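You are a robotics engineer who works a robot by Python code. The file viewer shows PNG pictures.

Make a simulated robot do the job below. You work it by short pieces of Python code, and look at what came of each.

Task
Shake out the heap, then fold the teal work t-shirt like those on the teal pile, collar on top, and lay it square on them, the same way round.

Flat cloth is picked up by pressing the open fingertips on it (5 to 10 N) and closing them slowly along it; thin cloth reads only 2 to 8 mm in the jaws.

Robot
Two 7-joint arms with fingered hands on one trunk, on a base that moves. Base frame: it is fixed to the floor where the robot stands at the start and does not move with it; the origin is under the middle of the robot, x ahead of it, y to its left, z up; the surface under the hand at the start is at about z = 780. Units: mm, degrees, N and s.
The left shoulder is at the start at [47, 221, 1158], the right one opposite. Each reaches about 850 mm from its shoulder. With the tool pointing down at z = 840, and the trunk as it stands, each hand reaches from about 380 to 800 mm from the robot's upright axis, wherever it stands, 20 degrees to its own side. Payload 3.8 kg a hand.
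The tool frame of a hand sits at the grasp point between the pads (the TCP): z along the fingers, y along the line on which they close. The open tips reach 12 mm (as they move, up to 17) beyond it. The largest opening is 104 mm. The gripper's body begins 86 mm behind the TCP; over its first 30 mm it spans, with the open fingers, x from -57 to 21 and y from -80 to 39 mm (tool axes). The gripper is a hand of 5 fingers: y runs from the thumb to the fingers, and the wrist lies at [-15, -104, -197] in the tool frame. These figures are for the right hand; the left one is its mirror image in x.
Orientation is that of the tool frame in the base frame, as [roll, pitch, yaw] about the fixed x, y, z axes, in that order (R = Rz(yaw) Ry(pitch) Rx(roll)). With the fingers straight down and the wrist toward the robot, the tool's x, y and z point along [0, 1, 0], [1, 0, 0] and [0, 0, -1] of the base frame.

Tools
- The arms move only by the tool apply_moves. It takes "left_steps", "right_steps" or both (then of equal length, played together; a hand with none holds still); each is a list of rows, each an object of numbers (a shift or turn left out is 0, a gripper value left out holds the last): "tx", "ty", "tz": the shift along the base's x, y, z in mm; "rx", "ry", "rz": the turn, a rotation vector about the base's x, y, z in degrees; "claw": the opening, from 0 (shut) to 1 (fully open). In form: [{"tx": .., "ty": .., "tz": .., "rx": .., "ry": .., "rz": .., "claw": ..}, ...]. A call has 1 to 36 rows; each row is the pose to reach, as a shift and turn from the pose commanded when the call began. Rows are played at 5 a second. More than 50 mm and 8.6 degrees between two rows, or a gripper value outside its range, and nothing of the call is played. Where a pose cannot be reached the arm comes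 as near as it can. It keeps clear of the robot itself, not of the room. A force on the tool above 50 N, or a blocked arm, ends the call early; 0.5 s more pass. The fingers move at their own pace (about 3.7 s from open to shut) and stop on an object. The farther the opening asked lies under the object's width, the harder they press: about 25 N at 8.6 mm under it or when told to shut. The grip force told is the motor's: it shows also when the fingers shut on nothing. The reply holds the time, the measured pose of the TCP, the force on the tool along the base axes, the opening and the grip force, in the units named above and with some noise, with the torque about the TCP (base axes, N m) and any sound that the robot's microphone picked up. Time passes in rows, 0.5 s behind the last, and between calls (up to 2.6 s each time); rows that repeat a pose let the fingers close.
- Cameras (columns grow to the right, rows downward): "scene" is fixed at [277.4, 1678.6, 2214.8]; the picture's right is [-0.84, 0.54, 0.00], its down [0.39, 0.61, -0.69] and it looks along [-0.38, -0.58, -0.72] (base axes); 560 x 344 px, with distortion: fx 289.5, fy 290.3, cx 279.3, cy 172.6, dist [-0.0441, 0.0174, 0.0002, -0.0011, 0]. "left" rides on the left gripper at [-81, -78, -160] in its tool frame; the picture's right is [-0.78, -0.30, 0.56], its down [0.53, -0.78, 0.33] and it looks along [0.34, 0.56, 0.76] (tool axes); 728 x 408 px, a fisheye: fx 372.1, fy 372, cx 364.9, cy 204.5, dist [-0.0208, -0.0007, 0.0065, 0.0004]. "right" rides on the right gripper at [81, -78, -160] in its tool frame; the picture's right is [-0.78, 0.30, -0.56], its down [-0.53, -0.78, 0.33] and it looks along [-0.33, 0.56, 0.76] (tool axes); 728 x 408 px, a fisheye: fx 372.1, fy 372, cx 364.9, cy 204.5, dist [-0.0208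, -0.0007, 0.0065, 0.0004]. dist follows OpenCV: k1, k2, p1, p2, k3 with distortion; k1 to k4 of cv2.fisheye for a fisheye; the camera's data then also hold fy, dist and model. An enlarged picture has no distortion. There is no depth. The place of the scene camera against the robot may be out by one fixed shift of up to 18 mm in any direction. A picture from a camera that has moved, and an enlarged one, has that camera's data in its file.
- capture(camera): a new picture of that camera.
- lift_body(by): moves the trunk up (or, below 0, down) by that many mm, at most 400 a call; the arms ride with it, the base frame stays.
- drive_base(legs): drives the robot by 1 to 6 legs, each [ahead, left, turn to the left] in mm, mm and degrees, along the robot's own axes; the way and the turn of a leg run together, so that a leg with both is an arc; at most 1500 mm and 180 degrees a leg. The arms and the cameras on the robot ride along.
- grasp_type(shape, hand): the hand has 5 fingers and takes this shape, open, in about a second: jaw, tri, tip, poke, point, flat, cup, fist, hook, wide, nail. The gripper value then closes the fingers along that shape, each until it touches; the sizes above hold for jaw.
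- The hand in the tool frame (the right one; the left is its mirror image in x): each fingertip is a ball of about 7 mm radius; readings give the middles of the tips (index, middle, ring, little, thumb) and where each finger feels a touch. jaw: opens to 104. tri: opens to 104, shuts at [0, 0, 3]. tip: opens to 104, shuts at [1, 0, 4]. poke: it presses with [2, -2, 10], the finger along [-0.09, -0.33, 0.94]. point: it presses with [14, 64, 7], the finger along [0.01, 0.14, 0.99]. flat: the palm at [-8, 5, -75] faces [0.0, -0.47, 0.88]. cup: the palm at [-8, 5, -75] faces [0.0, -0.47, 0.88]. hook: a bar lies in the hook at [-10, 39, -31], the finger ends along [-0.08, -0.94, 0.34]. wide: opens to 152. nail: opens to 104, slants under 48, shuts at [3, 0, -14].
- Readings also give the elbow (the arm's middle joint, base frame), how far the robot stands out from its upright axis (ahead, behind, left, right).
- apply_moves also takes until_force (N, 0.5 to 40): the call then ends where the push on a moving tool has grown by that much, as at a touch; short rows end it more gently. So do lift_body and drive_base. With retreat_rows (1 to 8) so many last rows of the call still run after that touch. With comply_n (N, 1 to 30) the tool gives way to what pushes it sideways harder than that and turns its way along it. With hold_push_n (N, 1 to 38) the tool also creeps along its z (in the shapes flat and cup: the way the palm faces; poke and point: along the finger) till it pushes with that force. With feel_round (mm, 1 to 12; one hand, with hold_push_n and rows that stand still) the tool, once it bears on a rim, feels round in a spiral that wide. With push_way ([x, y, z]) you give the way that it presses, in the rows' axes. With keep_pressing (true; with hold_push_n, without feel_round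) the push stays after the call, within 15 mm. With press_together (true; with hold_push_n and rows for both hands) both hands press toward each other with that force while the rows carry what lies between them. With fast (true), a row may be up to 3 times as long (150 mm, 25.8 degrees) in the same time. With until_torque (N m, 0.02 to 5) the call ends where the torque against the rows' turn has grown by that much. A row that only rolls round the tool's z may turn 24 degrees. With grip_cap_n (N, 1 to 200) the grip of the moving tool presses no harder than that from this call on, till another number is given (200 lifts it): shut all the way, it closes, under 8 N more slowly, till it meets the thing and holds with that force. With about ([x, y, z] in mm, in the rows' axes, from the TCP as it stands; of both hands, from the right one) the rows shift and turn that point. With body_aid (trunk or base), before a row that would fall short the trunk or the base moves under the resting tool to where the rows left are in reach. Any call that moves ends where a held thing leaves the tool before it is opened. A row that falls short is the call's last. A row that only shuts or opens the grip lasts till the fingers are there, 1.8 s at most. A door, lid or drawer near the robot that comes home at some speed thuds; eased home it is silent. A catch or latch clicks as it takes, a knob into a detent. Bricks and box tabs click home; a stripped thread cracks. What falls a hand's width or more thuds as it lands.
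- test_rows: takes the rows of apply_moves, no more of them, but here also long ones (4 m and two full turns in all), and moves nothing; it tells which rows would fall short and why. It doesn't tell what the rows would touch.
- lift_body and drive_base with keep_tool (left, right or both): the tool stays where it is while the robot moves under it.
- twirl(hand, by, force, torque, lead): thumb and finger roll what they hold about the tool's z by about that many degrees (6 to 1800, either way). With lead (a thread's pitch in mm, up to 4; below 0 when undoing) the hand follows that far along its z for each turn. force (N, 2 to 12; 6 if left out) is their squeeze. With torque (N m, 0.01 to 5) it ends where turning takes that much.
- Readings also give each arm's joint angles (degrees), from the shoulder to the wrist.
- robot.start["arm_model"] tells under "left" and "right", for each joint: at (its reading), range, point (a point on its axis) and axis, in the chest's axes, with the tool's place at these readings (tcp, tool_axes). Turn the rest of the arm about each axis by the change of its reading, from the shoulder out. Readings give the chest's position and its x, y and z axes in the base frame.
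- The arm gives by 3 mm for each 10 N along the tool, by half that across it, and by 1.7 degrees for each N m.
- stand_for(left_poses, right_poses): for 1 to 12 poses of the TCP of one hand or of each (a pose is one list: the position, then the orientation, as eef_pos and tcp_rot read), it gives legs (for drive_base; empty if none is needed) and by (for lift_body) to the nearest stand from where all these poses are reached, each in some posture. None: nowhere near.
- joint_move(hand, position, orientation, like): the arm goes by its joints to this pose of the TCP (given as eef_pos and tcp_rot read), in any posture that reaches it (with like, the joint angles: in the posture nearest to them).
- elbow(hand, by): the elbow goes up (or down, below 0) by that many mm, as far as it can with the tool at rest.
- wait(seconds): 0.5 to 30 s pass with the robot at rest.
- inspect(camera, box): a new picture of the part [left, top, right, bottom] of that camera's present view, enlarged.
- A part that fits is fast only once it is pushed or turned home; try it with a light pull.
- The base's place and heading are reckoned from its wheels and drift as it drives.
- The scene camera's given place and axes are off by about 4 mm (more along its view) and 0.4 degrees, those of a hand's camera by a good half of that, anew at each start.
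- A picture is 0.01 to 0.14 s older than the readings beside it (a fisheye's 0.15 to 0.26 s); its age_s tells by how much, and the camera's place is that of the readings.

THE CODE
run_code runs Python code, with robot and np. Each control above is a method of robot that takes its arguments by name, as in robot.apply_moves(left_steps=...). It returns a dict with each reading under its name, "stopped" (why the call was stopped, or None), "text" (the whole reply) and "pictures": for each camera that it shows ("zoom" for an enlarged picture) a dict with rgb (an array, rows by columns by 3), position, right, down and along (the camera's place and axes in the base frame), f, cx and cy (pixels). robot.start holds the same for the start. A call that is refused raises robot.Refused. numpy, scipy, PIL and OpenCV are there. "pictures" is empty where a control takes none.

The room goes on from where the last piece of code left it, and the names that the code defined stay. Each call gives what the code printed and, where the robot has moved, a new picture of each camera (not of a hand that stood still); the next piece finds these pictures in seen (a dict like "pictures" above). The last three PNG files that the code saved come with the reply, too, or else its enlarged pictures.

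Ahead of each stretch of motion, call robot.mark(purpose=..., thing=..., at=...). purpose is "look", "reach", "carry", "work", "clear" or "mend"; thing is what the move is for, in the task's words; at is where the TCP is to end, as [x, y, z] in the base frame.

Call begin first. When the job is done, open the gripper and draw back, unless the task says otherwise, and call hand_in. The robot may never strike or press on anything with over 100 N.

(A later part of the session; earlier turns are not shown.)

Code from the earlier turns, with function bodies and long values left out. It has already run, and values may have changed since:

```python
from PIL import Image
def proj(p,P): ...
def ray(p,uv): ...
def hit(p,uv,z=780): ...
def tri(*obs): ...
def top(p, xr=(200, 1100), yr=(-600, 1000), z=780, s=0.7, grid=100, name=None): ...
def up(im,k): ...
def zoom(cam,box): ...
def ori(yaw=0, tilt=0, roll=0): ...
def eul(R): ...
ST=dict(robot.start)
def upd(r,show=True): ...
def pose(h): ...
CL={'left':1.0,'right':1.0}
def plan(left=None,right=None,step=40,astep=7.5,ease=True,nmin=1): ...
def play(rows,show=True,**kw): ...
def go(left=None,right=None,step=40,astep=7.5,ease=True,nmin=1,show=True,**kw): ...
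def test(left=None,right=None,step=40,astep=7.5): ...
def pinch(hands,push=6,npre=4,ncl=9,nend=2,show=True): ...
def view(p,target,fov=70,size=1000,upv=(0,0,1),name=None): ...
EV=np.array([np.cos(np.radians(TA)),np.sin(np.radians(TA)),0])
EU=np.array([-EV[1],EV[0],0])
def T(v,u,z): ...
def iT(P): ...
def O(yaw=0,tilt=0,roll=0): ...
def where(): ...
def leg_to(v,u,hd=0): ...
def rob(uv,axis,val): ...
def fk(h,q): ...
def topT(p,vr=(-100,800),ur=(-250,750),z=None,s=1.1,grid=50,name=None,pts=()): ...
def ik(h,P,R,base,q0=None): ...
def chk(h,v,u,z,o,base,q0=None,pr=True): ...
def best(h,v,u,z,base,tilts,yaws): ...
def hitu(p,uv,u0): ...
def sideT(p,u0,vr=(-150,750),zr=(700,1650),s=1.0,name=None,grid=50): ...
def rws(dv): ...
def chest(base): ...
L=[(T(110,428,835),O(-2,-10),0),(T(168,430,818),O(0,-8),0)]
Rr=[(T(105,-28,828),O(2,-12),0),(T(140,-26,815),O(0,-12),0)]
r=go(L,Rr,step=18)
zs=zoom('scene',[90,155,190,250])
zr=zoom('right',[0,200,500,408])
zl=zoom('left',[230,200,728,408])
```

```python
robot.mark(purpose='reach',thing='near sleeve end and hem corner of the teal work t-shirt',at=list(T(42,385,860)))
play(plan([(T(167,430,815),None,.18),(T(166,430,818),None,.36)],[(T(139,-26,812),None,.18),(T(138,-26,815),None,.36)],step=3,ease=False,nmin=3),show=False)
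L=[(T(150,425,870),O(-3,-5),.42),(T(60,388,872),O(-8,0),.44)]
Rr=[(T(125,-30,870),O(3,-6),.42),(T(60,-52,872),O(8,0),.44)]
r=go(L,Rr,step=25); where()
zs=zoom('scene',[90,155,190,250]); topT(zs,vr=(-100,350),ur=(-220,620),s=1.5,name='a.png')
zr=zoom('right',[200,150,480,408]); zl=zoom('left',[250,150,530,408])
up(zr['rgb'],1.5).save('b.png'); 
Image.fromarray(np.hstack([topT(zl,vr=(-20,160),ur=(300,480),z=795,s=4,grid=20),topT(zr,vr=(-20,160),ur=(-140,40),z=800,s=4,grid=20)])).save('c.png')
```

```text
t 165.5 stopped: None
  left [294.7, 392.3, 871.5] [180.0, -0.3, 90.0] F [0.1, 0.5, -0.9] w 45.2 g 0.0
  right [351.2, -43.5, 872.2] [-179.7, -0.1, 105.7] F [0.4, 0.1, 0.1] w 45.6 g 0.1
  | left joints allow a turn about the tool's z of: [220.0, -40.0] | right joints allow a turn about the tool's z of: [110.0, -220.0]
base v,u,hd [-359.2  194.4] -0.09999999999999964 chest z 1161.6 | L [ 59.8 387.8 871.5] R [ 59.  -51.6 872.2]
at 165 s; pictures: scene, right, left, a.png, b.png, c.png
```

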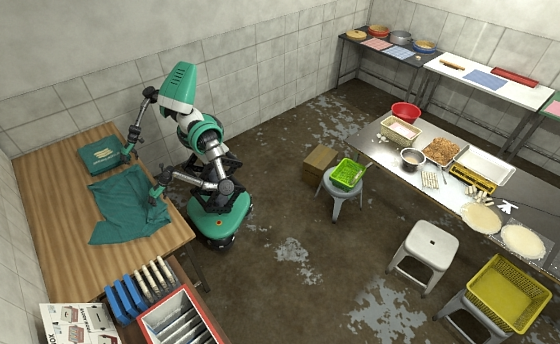

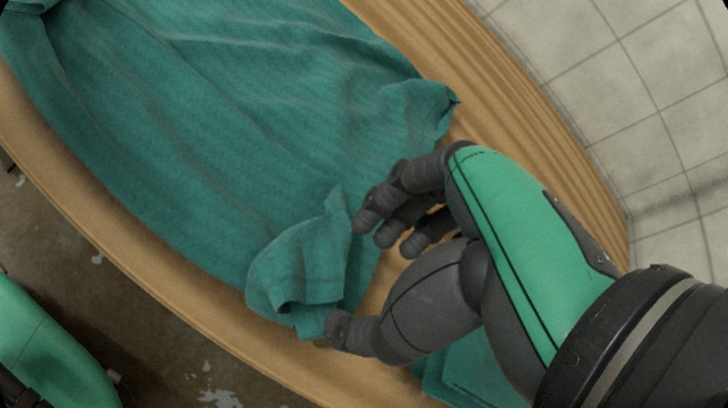

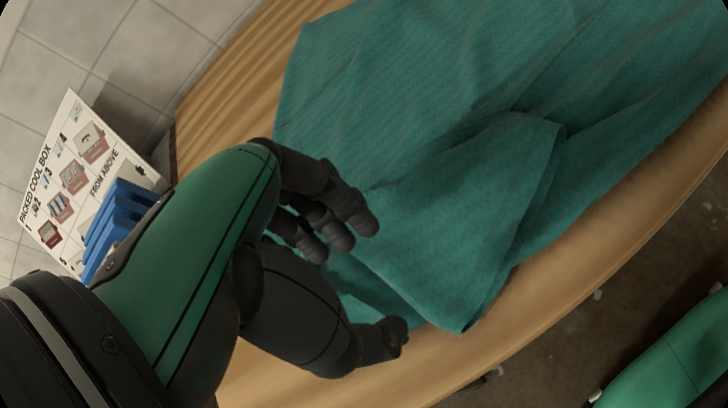

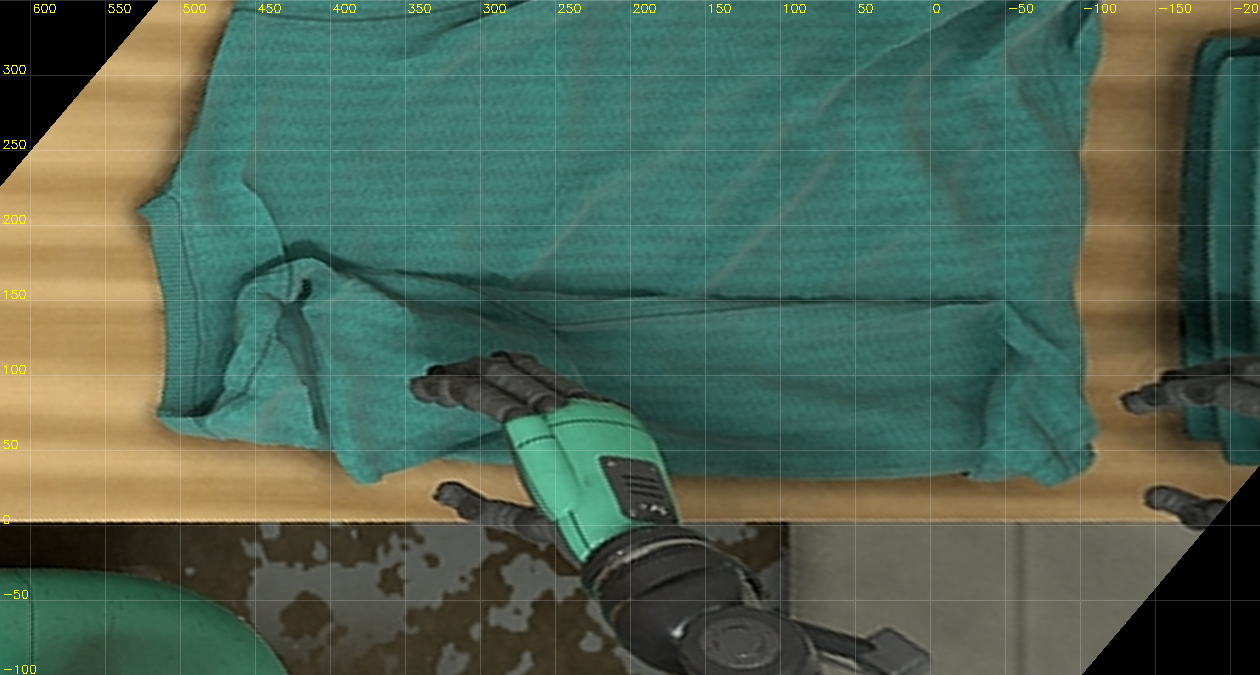

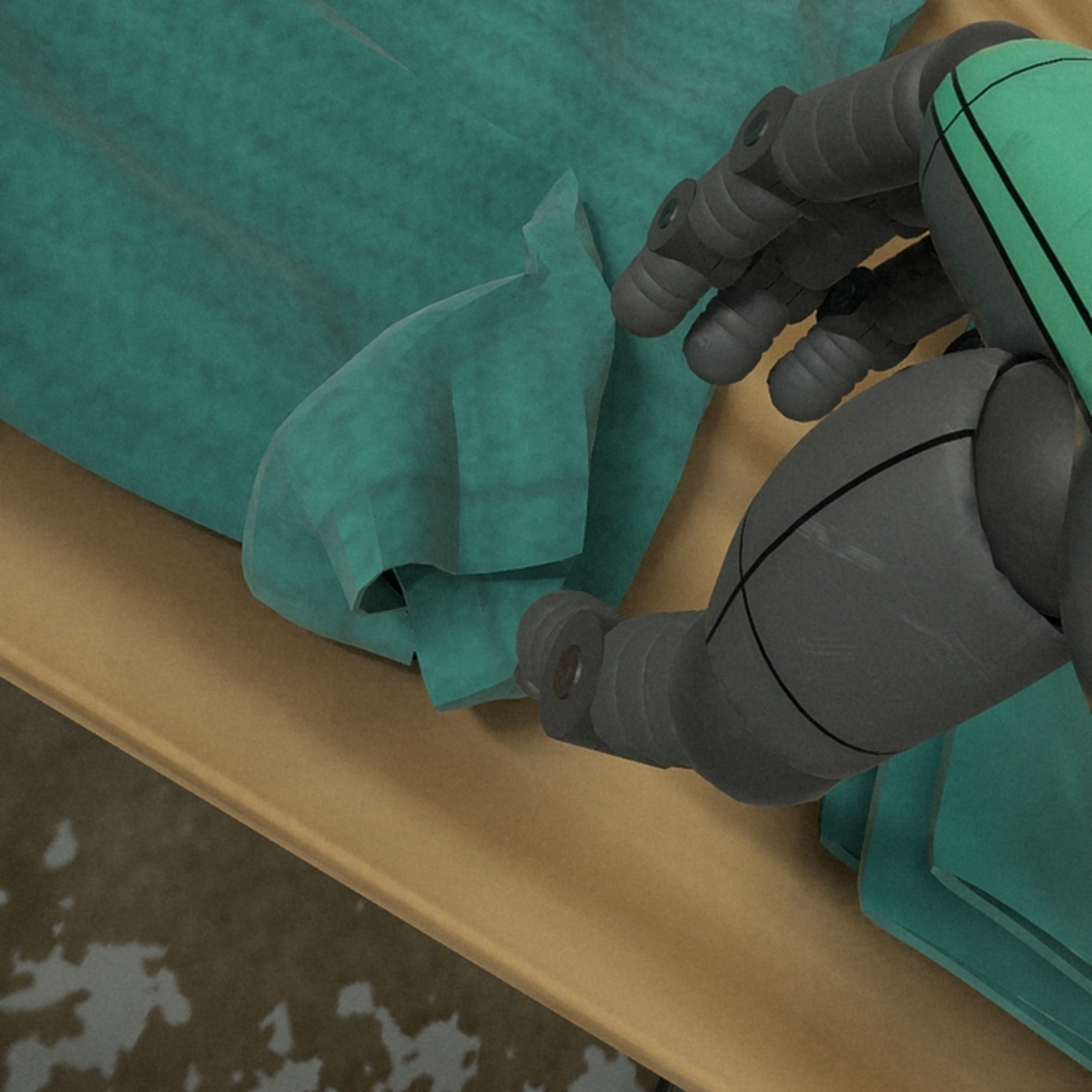

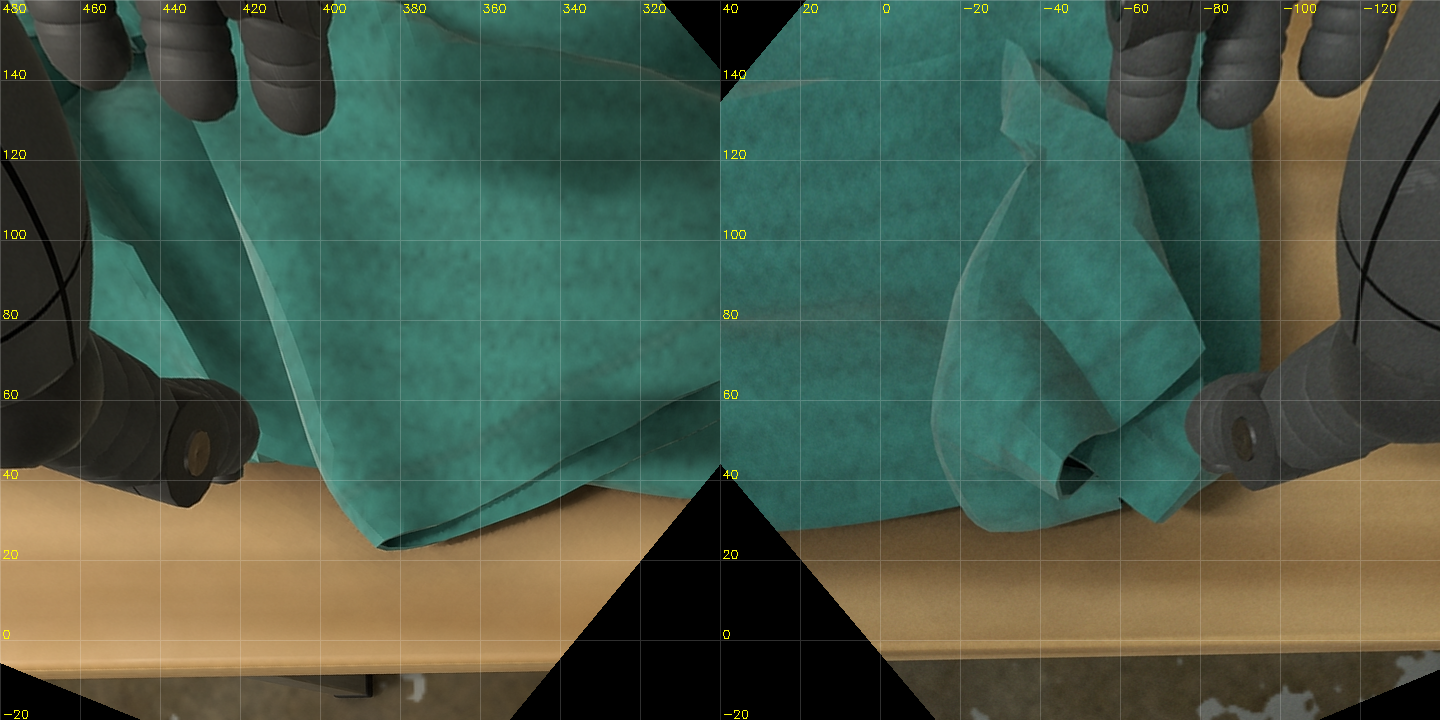

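```python
zs2=zoom('scene',[118,160,158,186]); up(zs2['rgb'],2).save('a.png')
zs3=zoom('scene',[140,205,184,240]); up(zs3['rgb'],2).save('b.png')
up(zl['rgb'],1.5).save('c.png')
```

```text
at 165 s; pictures: a.png, b.png, c.png
```

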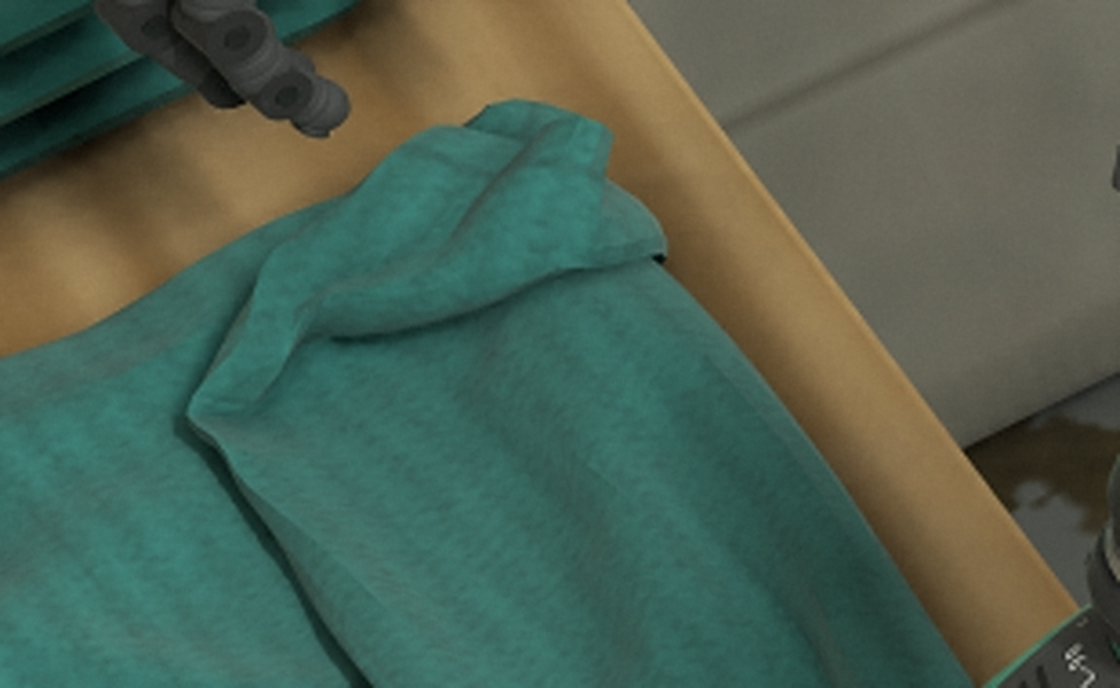

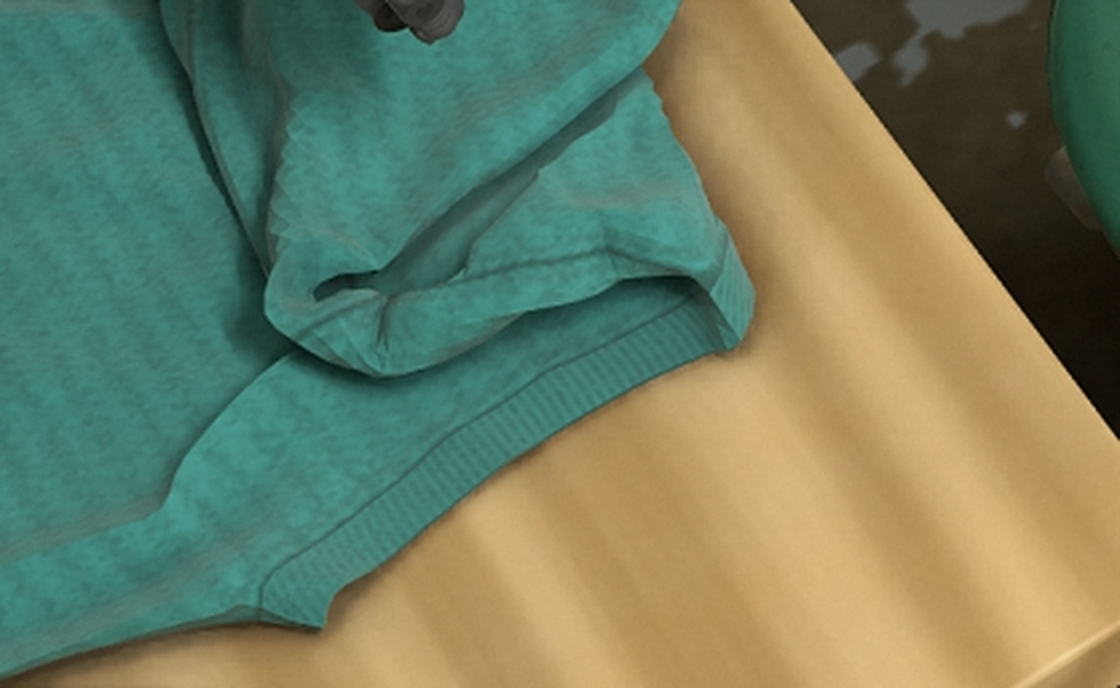

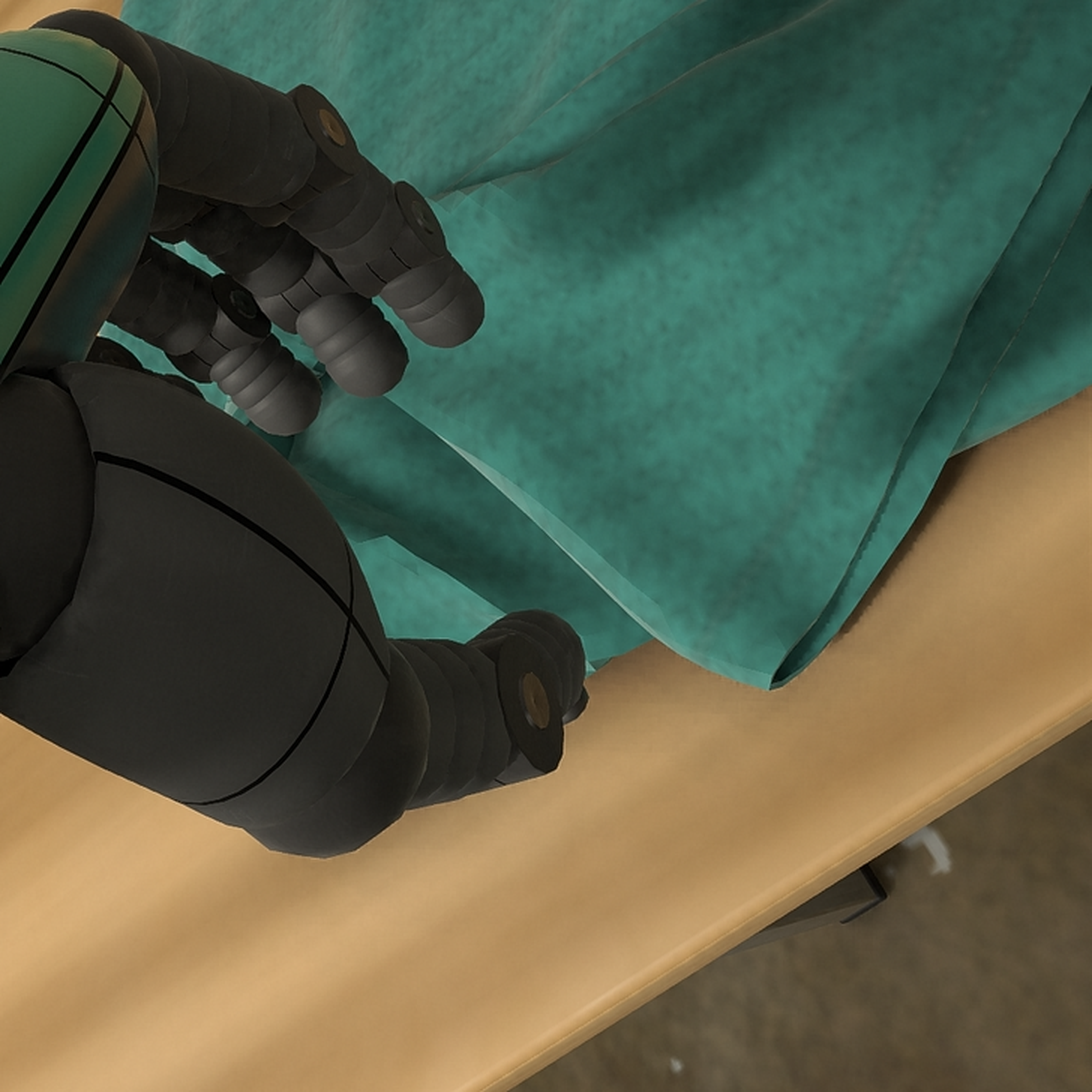

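```python
def pinch2(spec,push=4,npre=4,ncl=8,nend=2,show=True):
    # spec: hand -> shift (dv,du) made while the grip shuts
    rows={}
    for h,(dv,du) in spec.items():
        c=CL[h]; d=dv*EV+du*EU
        f=lambda k:dict(tx=float(d[0]*k),ty=float(d[1]*k),claw=float(c*(1-k)))
        rows[h+'_steps']=[f(0)]*npre+[f((i+1)/ncl) for i in range(ncl)]+[f(1)]*nend
    return play(rows,show,hold_push_n=push)
L=[(T(42,382,835),O(-5,0),.44),(T(39,381,806),O(-4,-2),.44)]
Rr=[(T(53,-61,838),O(6,-2),.55),(T(52,-62,810),O(5,-3),.55)]
r=test(L,Rr,step=20)
if 'every row is in reach' in r['text']:
    r=go(L,Rr,step=20,nmin=5,show=False)
    r=pinch2({'left':(-21,1),'right':(-28,-2)},push=4); where()
    zl=zoom('left',[280,170,500,390]); zr=zoom('right',[230,170,450,390])
    Image.fromarray(np.hstack([zl['rgb'],zr['rgb']])).save('a.png')
```

```text
6 rows: every row is in reach
left fingertips at the last pose, as now bent (base frame): [[305.0, 379.0, 801.0], [304.0, 396.0, 801.0], [303.0, 413.0, 805.0], [305.0, 428.0, 817.0], [245.0, 382.0, 804.0]]
right fingertips at the last pose, as now bent (base frame): [[374.0, -43.0, 804.0], [377.0, -60.0, 804.0], [381.0, -76.0, 808.0], [387.0, -90.0, 820.0], [316.0, -62.0, 808.0]]
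t 170.5 stopped: None
  left [254.0, 381.3, 795.7] [-178.4, 0.0, 93.2] F [2.0, 0.4, 4.1] w 0.0 g 14.9
  right [318.3, -60.3, 803.0] [-177.3, -0.3, 102.1] F [1.3, 0.4, 4.3] w 0.0 g 13.1
  | left joints allow a turn about the tool's z of: [240.0, -80.0] | right joints allow a turn about the tool's z of: [110.0, -220.0]
base v,u,hd [-359.2  194.4] -0.09999999999999964 chest z 1161.7 | L [ 18.  382.2 795.7] R [ 24.2 -64.  803. ]
at 171 s; pictures: scene, right, left, a.png
```

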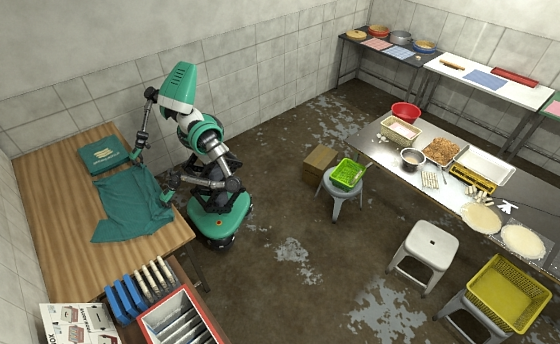

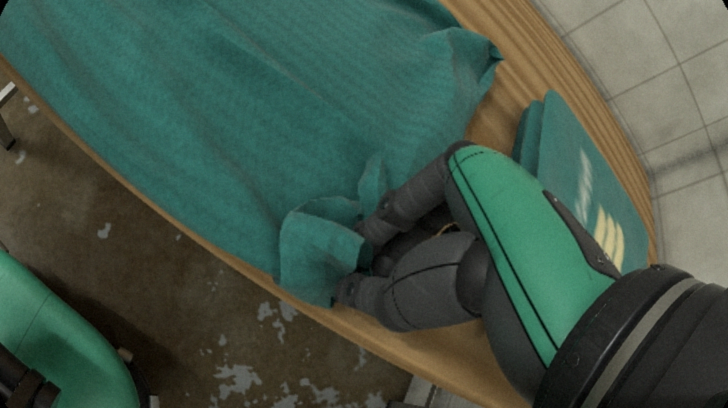

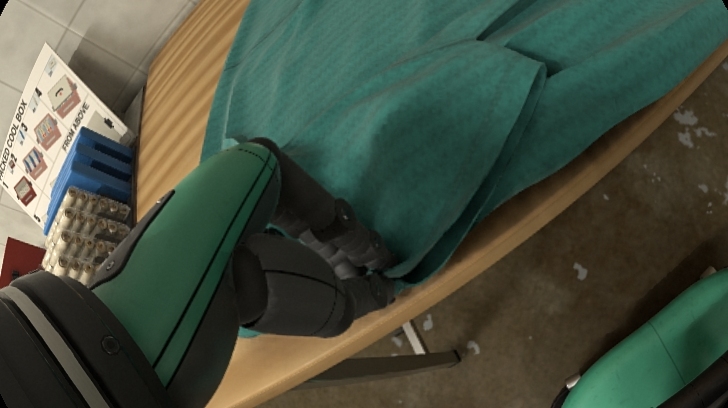

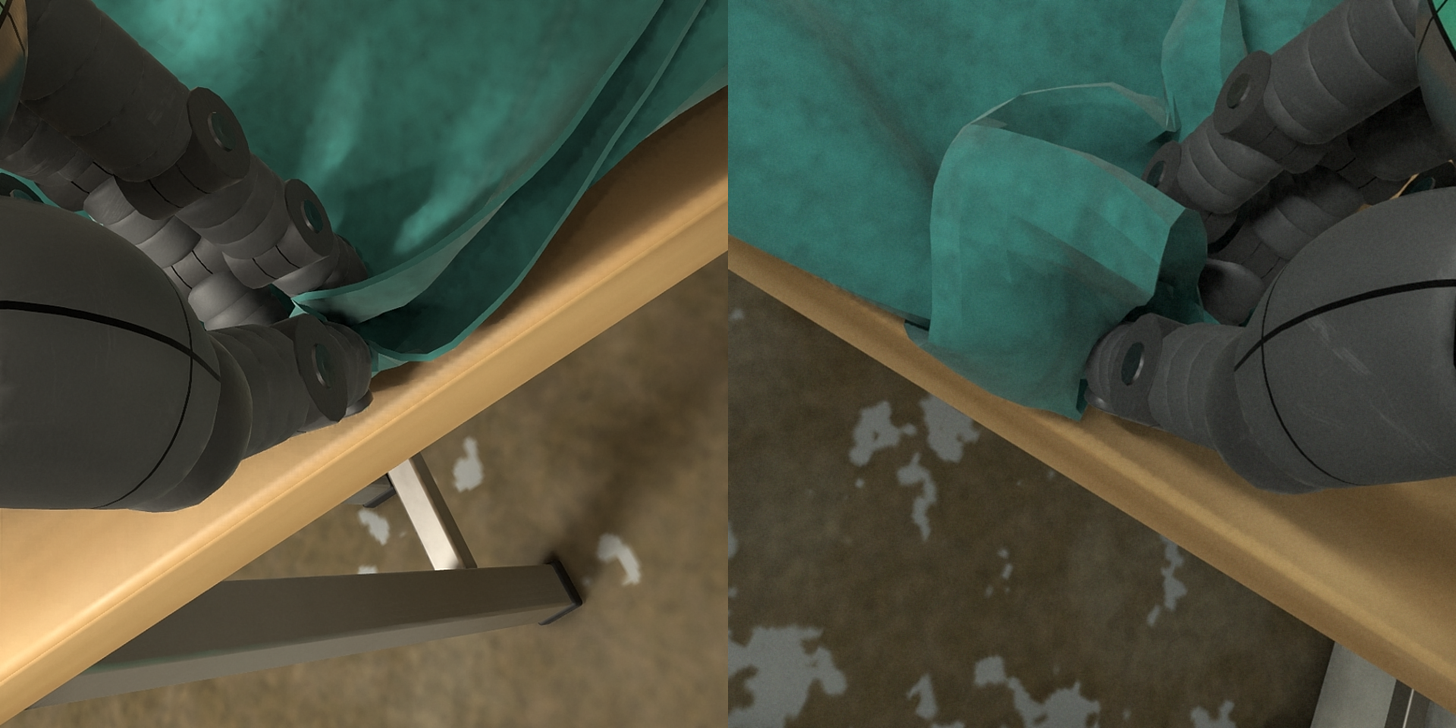

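```python
r=robot.capture(camera='left'); print(r['text'])
zl=zoom('left',[280,170,500,390]); zr=zoom('right',[230,170,450,390])
Image.fromarray(np.hstack([zl['rgb'],zr['rgb']])).save('a.png')
zs=zoom('scene',[90,155,190,250]); topT(zs,vr=(-100,350),ur=(-220,620),s=1.5,name='b.png')
zs2=zoom('scene',[118,156,162,186]); up(zs2['rgb'],2).save('c.png')
```

```text
taken
at 171 s; pictures: a.png, b.png, c.png
```

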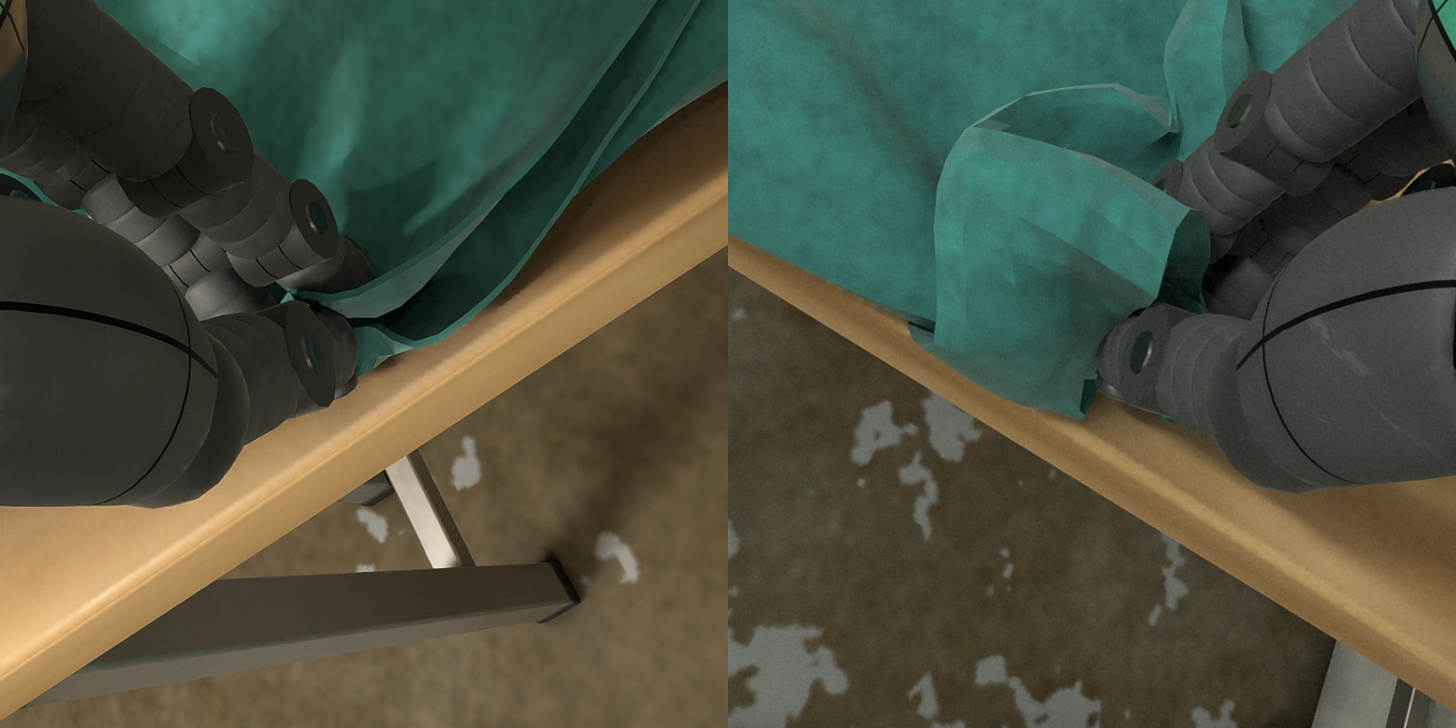

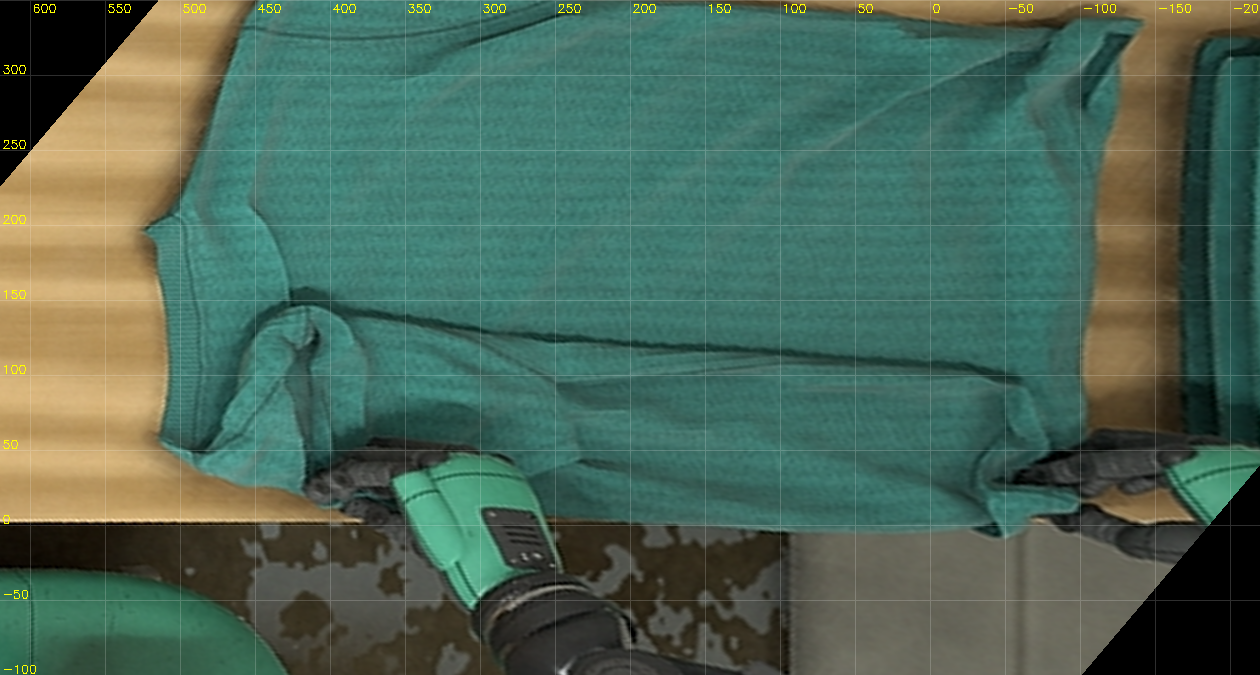

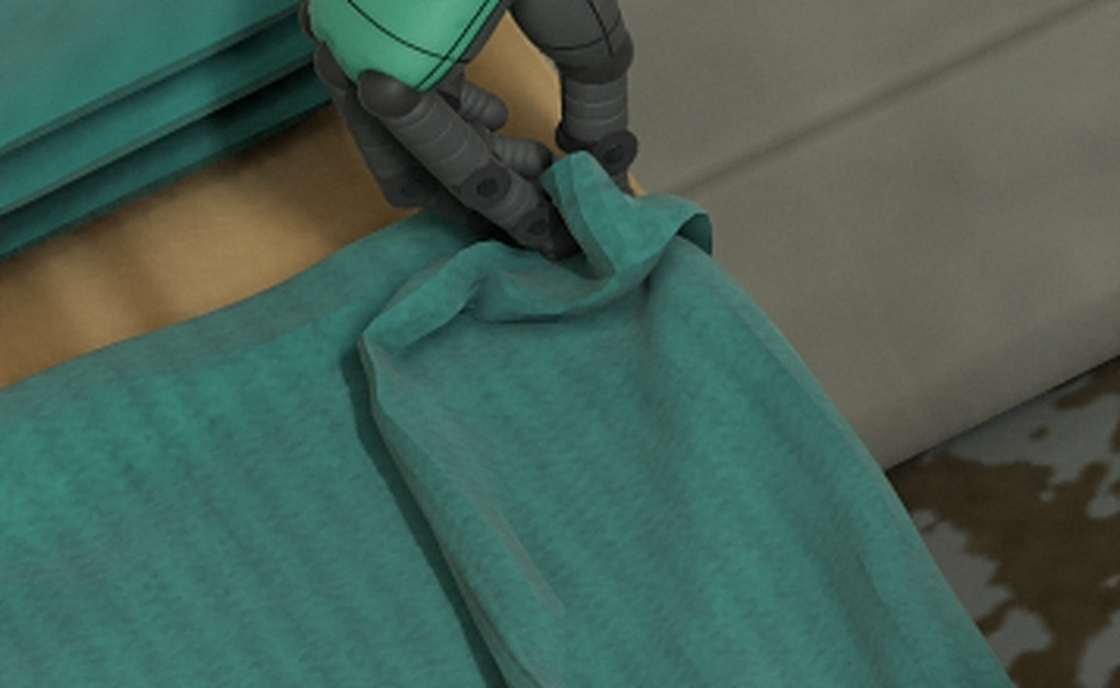

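```python
robot.mark(purpose='work',thing='lift the near sleeve end and hem corner of the teal work t-shirt',at=list(T(40,385,860)))
L=[(T(38,382,860),O(-4,-5),0)]; Rr=[(T(42,-64,862),O(5,-5),0)]
r=go(L,Rr,step=15); where()
zl=zoom('left',[250,150,560,408]); zr=zoom('right',[170,150,480,408])
Image.fromarray(np.hstack([zl['rgb'],zr['rgb']])).save('a.png')
zs3=zoom('scene',[135,195,190,245]); up(zs3['rgb'],2).save('b.png')
zs2=zoom('scene',[112,150,166,190]); up(zs2['rgb'],2).save('c.png')
```

```text
t 173.2 stopped: None
  left [273.5, 383.8, 858.4] [-175.0, 0.1, 93.6] F [0.3, 0.5, -1.0] w 0.0 g 24.9
  right [335.8, -58.6, 860.3] [-174.8, 0.2, 102.7] F [0.1, 0.6, -0.3] w 0.0 g 24.8
  | left joints allow a turn about the tool's z of: [230.0, -40.0] | right joints allow a turn about the tool's z of: [110.0, -220.0]
base v,u,hd [-359.2  194.4] -0.09999999999999964 chest z 1161.6 | L [ 37.7 382.1 858.4] R [ 41.7 -64.6 860.3]
at 173 s; pictures: scene, right, left, a.png, b.png, c.png
```

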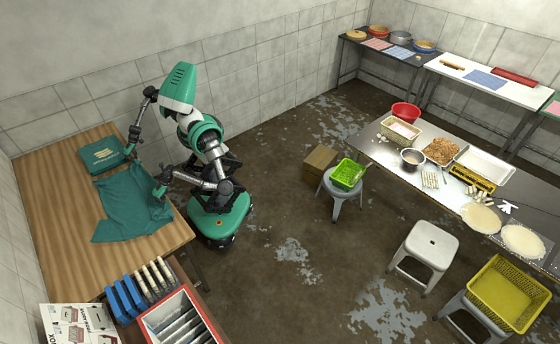

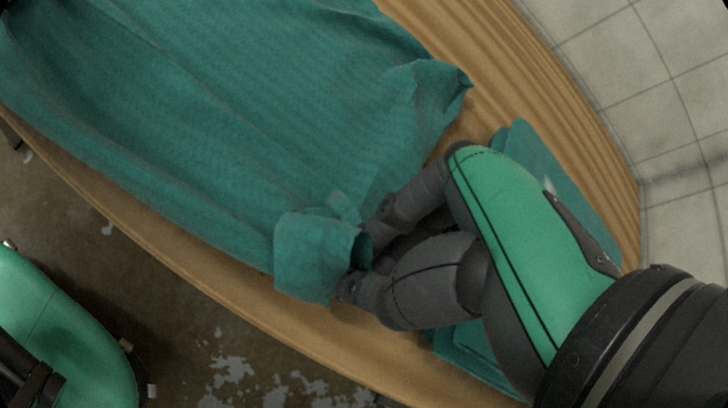

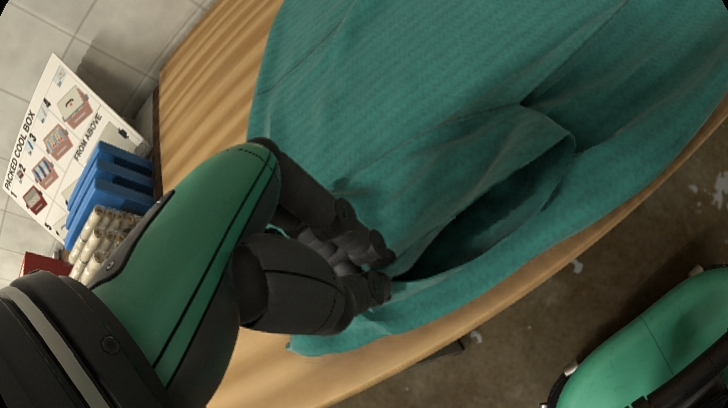

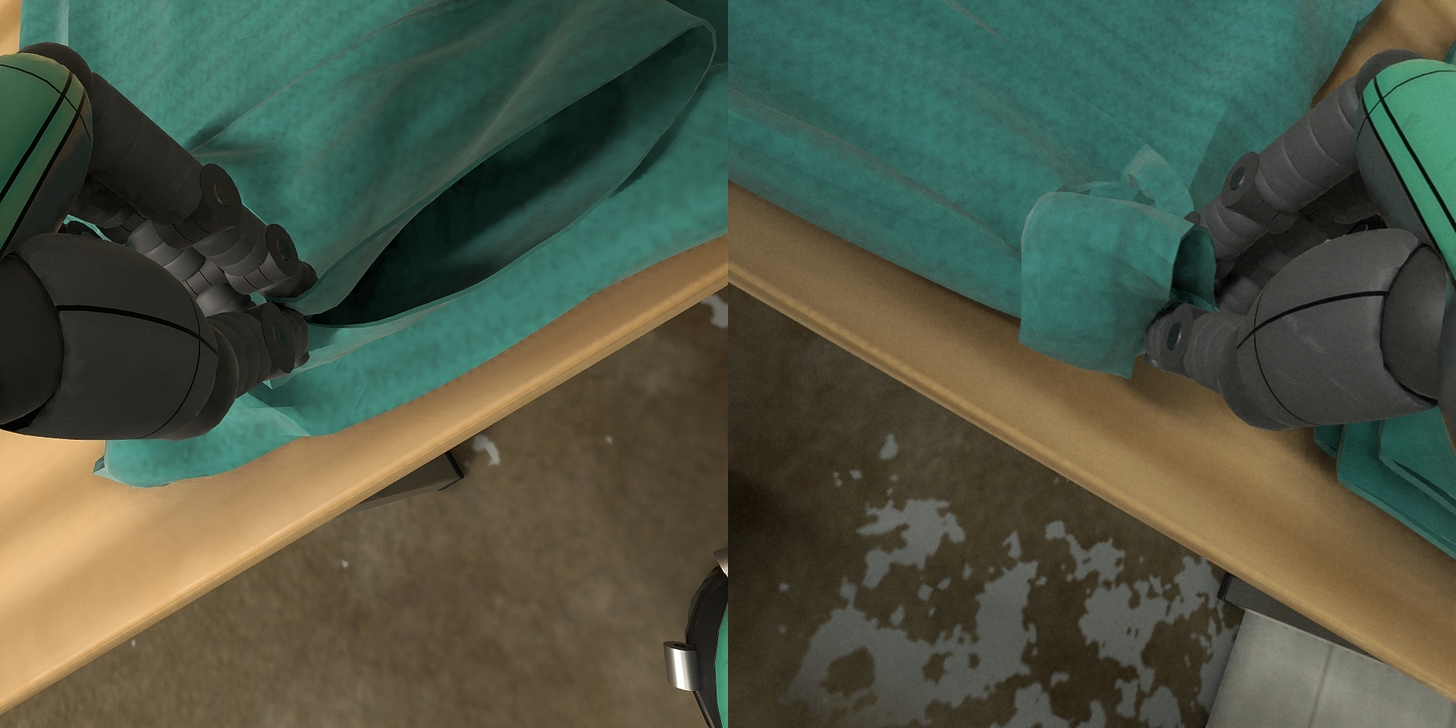

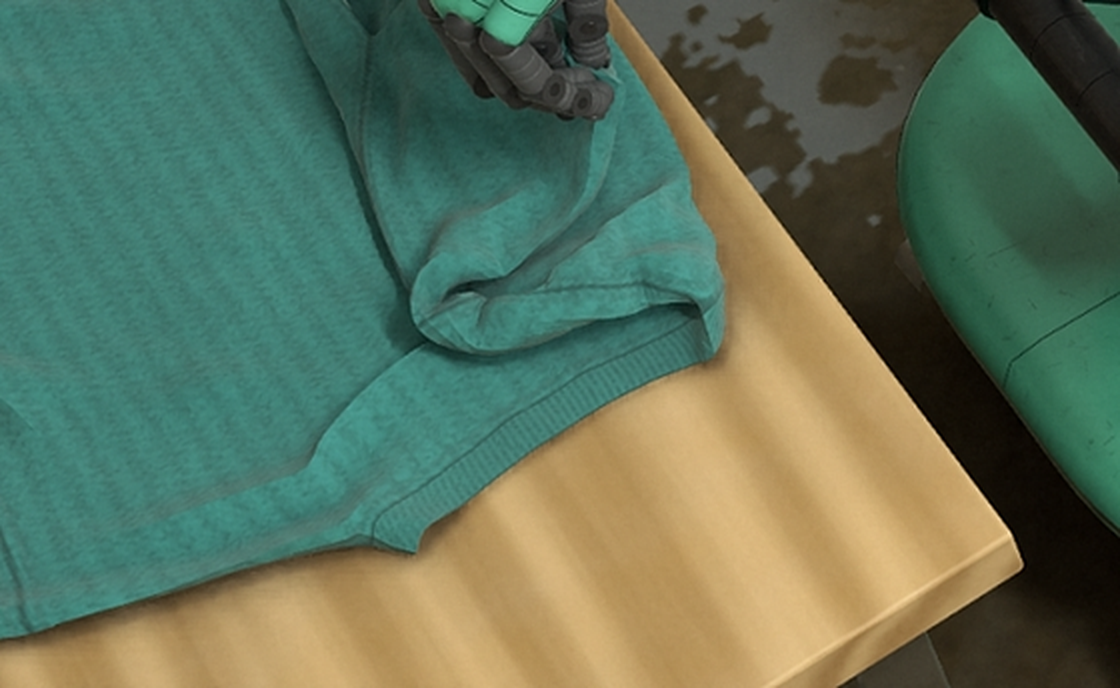

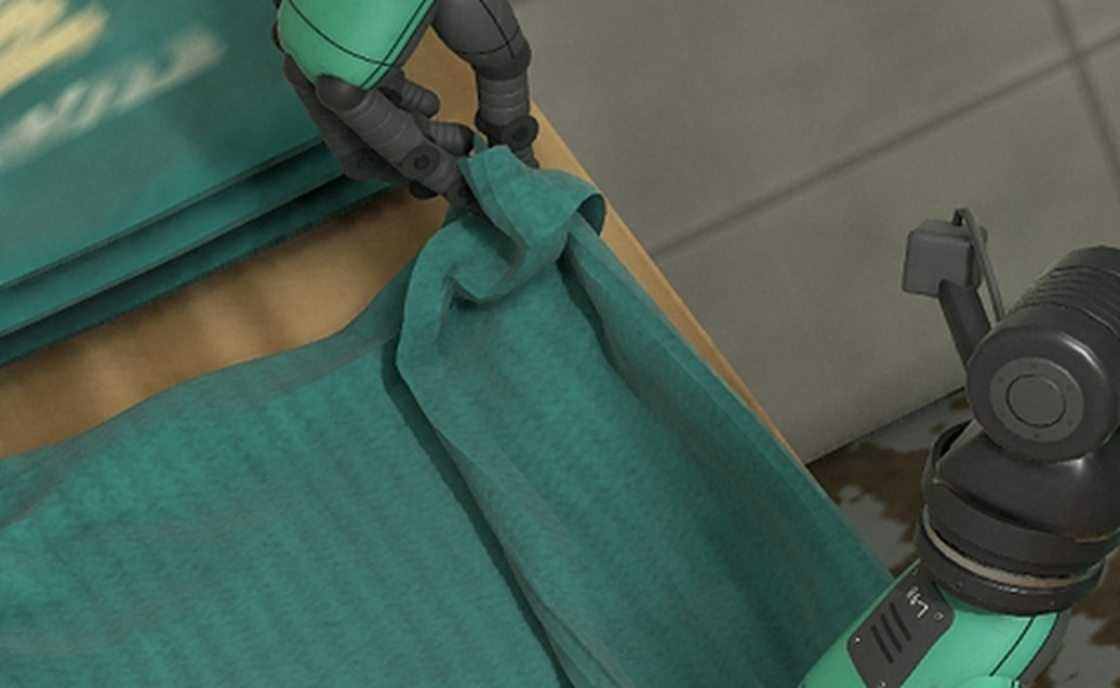

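```python
robot.mark(purpose='mend',thing='near hem corner of the teal work t-shirt',at=list(T(35,-64,850)))
r=go(None,[(T(34,-64,812),O(5,-3),0)],step=15,show=False)
play(plan(None,[(T(34,-64,812),None,.2),(T(34,-65,814),None,.36),(T(38,-68,835),None,.38),(T(42,-68,862),O(5,0),.38)],step=12,ease=False,nmin=7)); where()
zr=zoom('right',[200,150,480,408]); up(zr['rgb'],1.5).save('a.png')
topT(zr,vr=(-20,160),ur=(-140,40),z=805,s=5,grid=20,name='b.png')
zs2=zoom('scene',[120,158,160,186]); up(zs2['rgb'],2).save('c.png')
```

```text
t 176.5 stopped: None
  left [273.3, 383.8, 858.3] [-175.0, 0.1, 93.6] F [0.3, 0.4, -1.1] w 0.0 g 24.8
  right [336.1, -61.3, 861.6] [179.6, -0.2, 102.6] F [-0.1, 0.4, 0.0] w 39.8 g 0.1
  | right joints allow a turn about the tool's z of: [110.0, -220.0]
base v,u,hd [-359.2  194.4] -0.09999999999999964 chest z 1161.6 | L [ 37.5 382.2 858.3] R [ 41.7 -67.3 861.6]
at 176 s; pictures: scene, right, a.png, b.png, c.png
```

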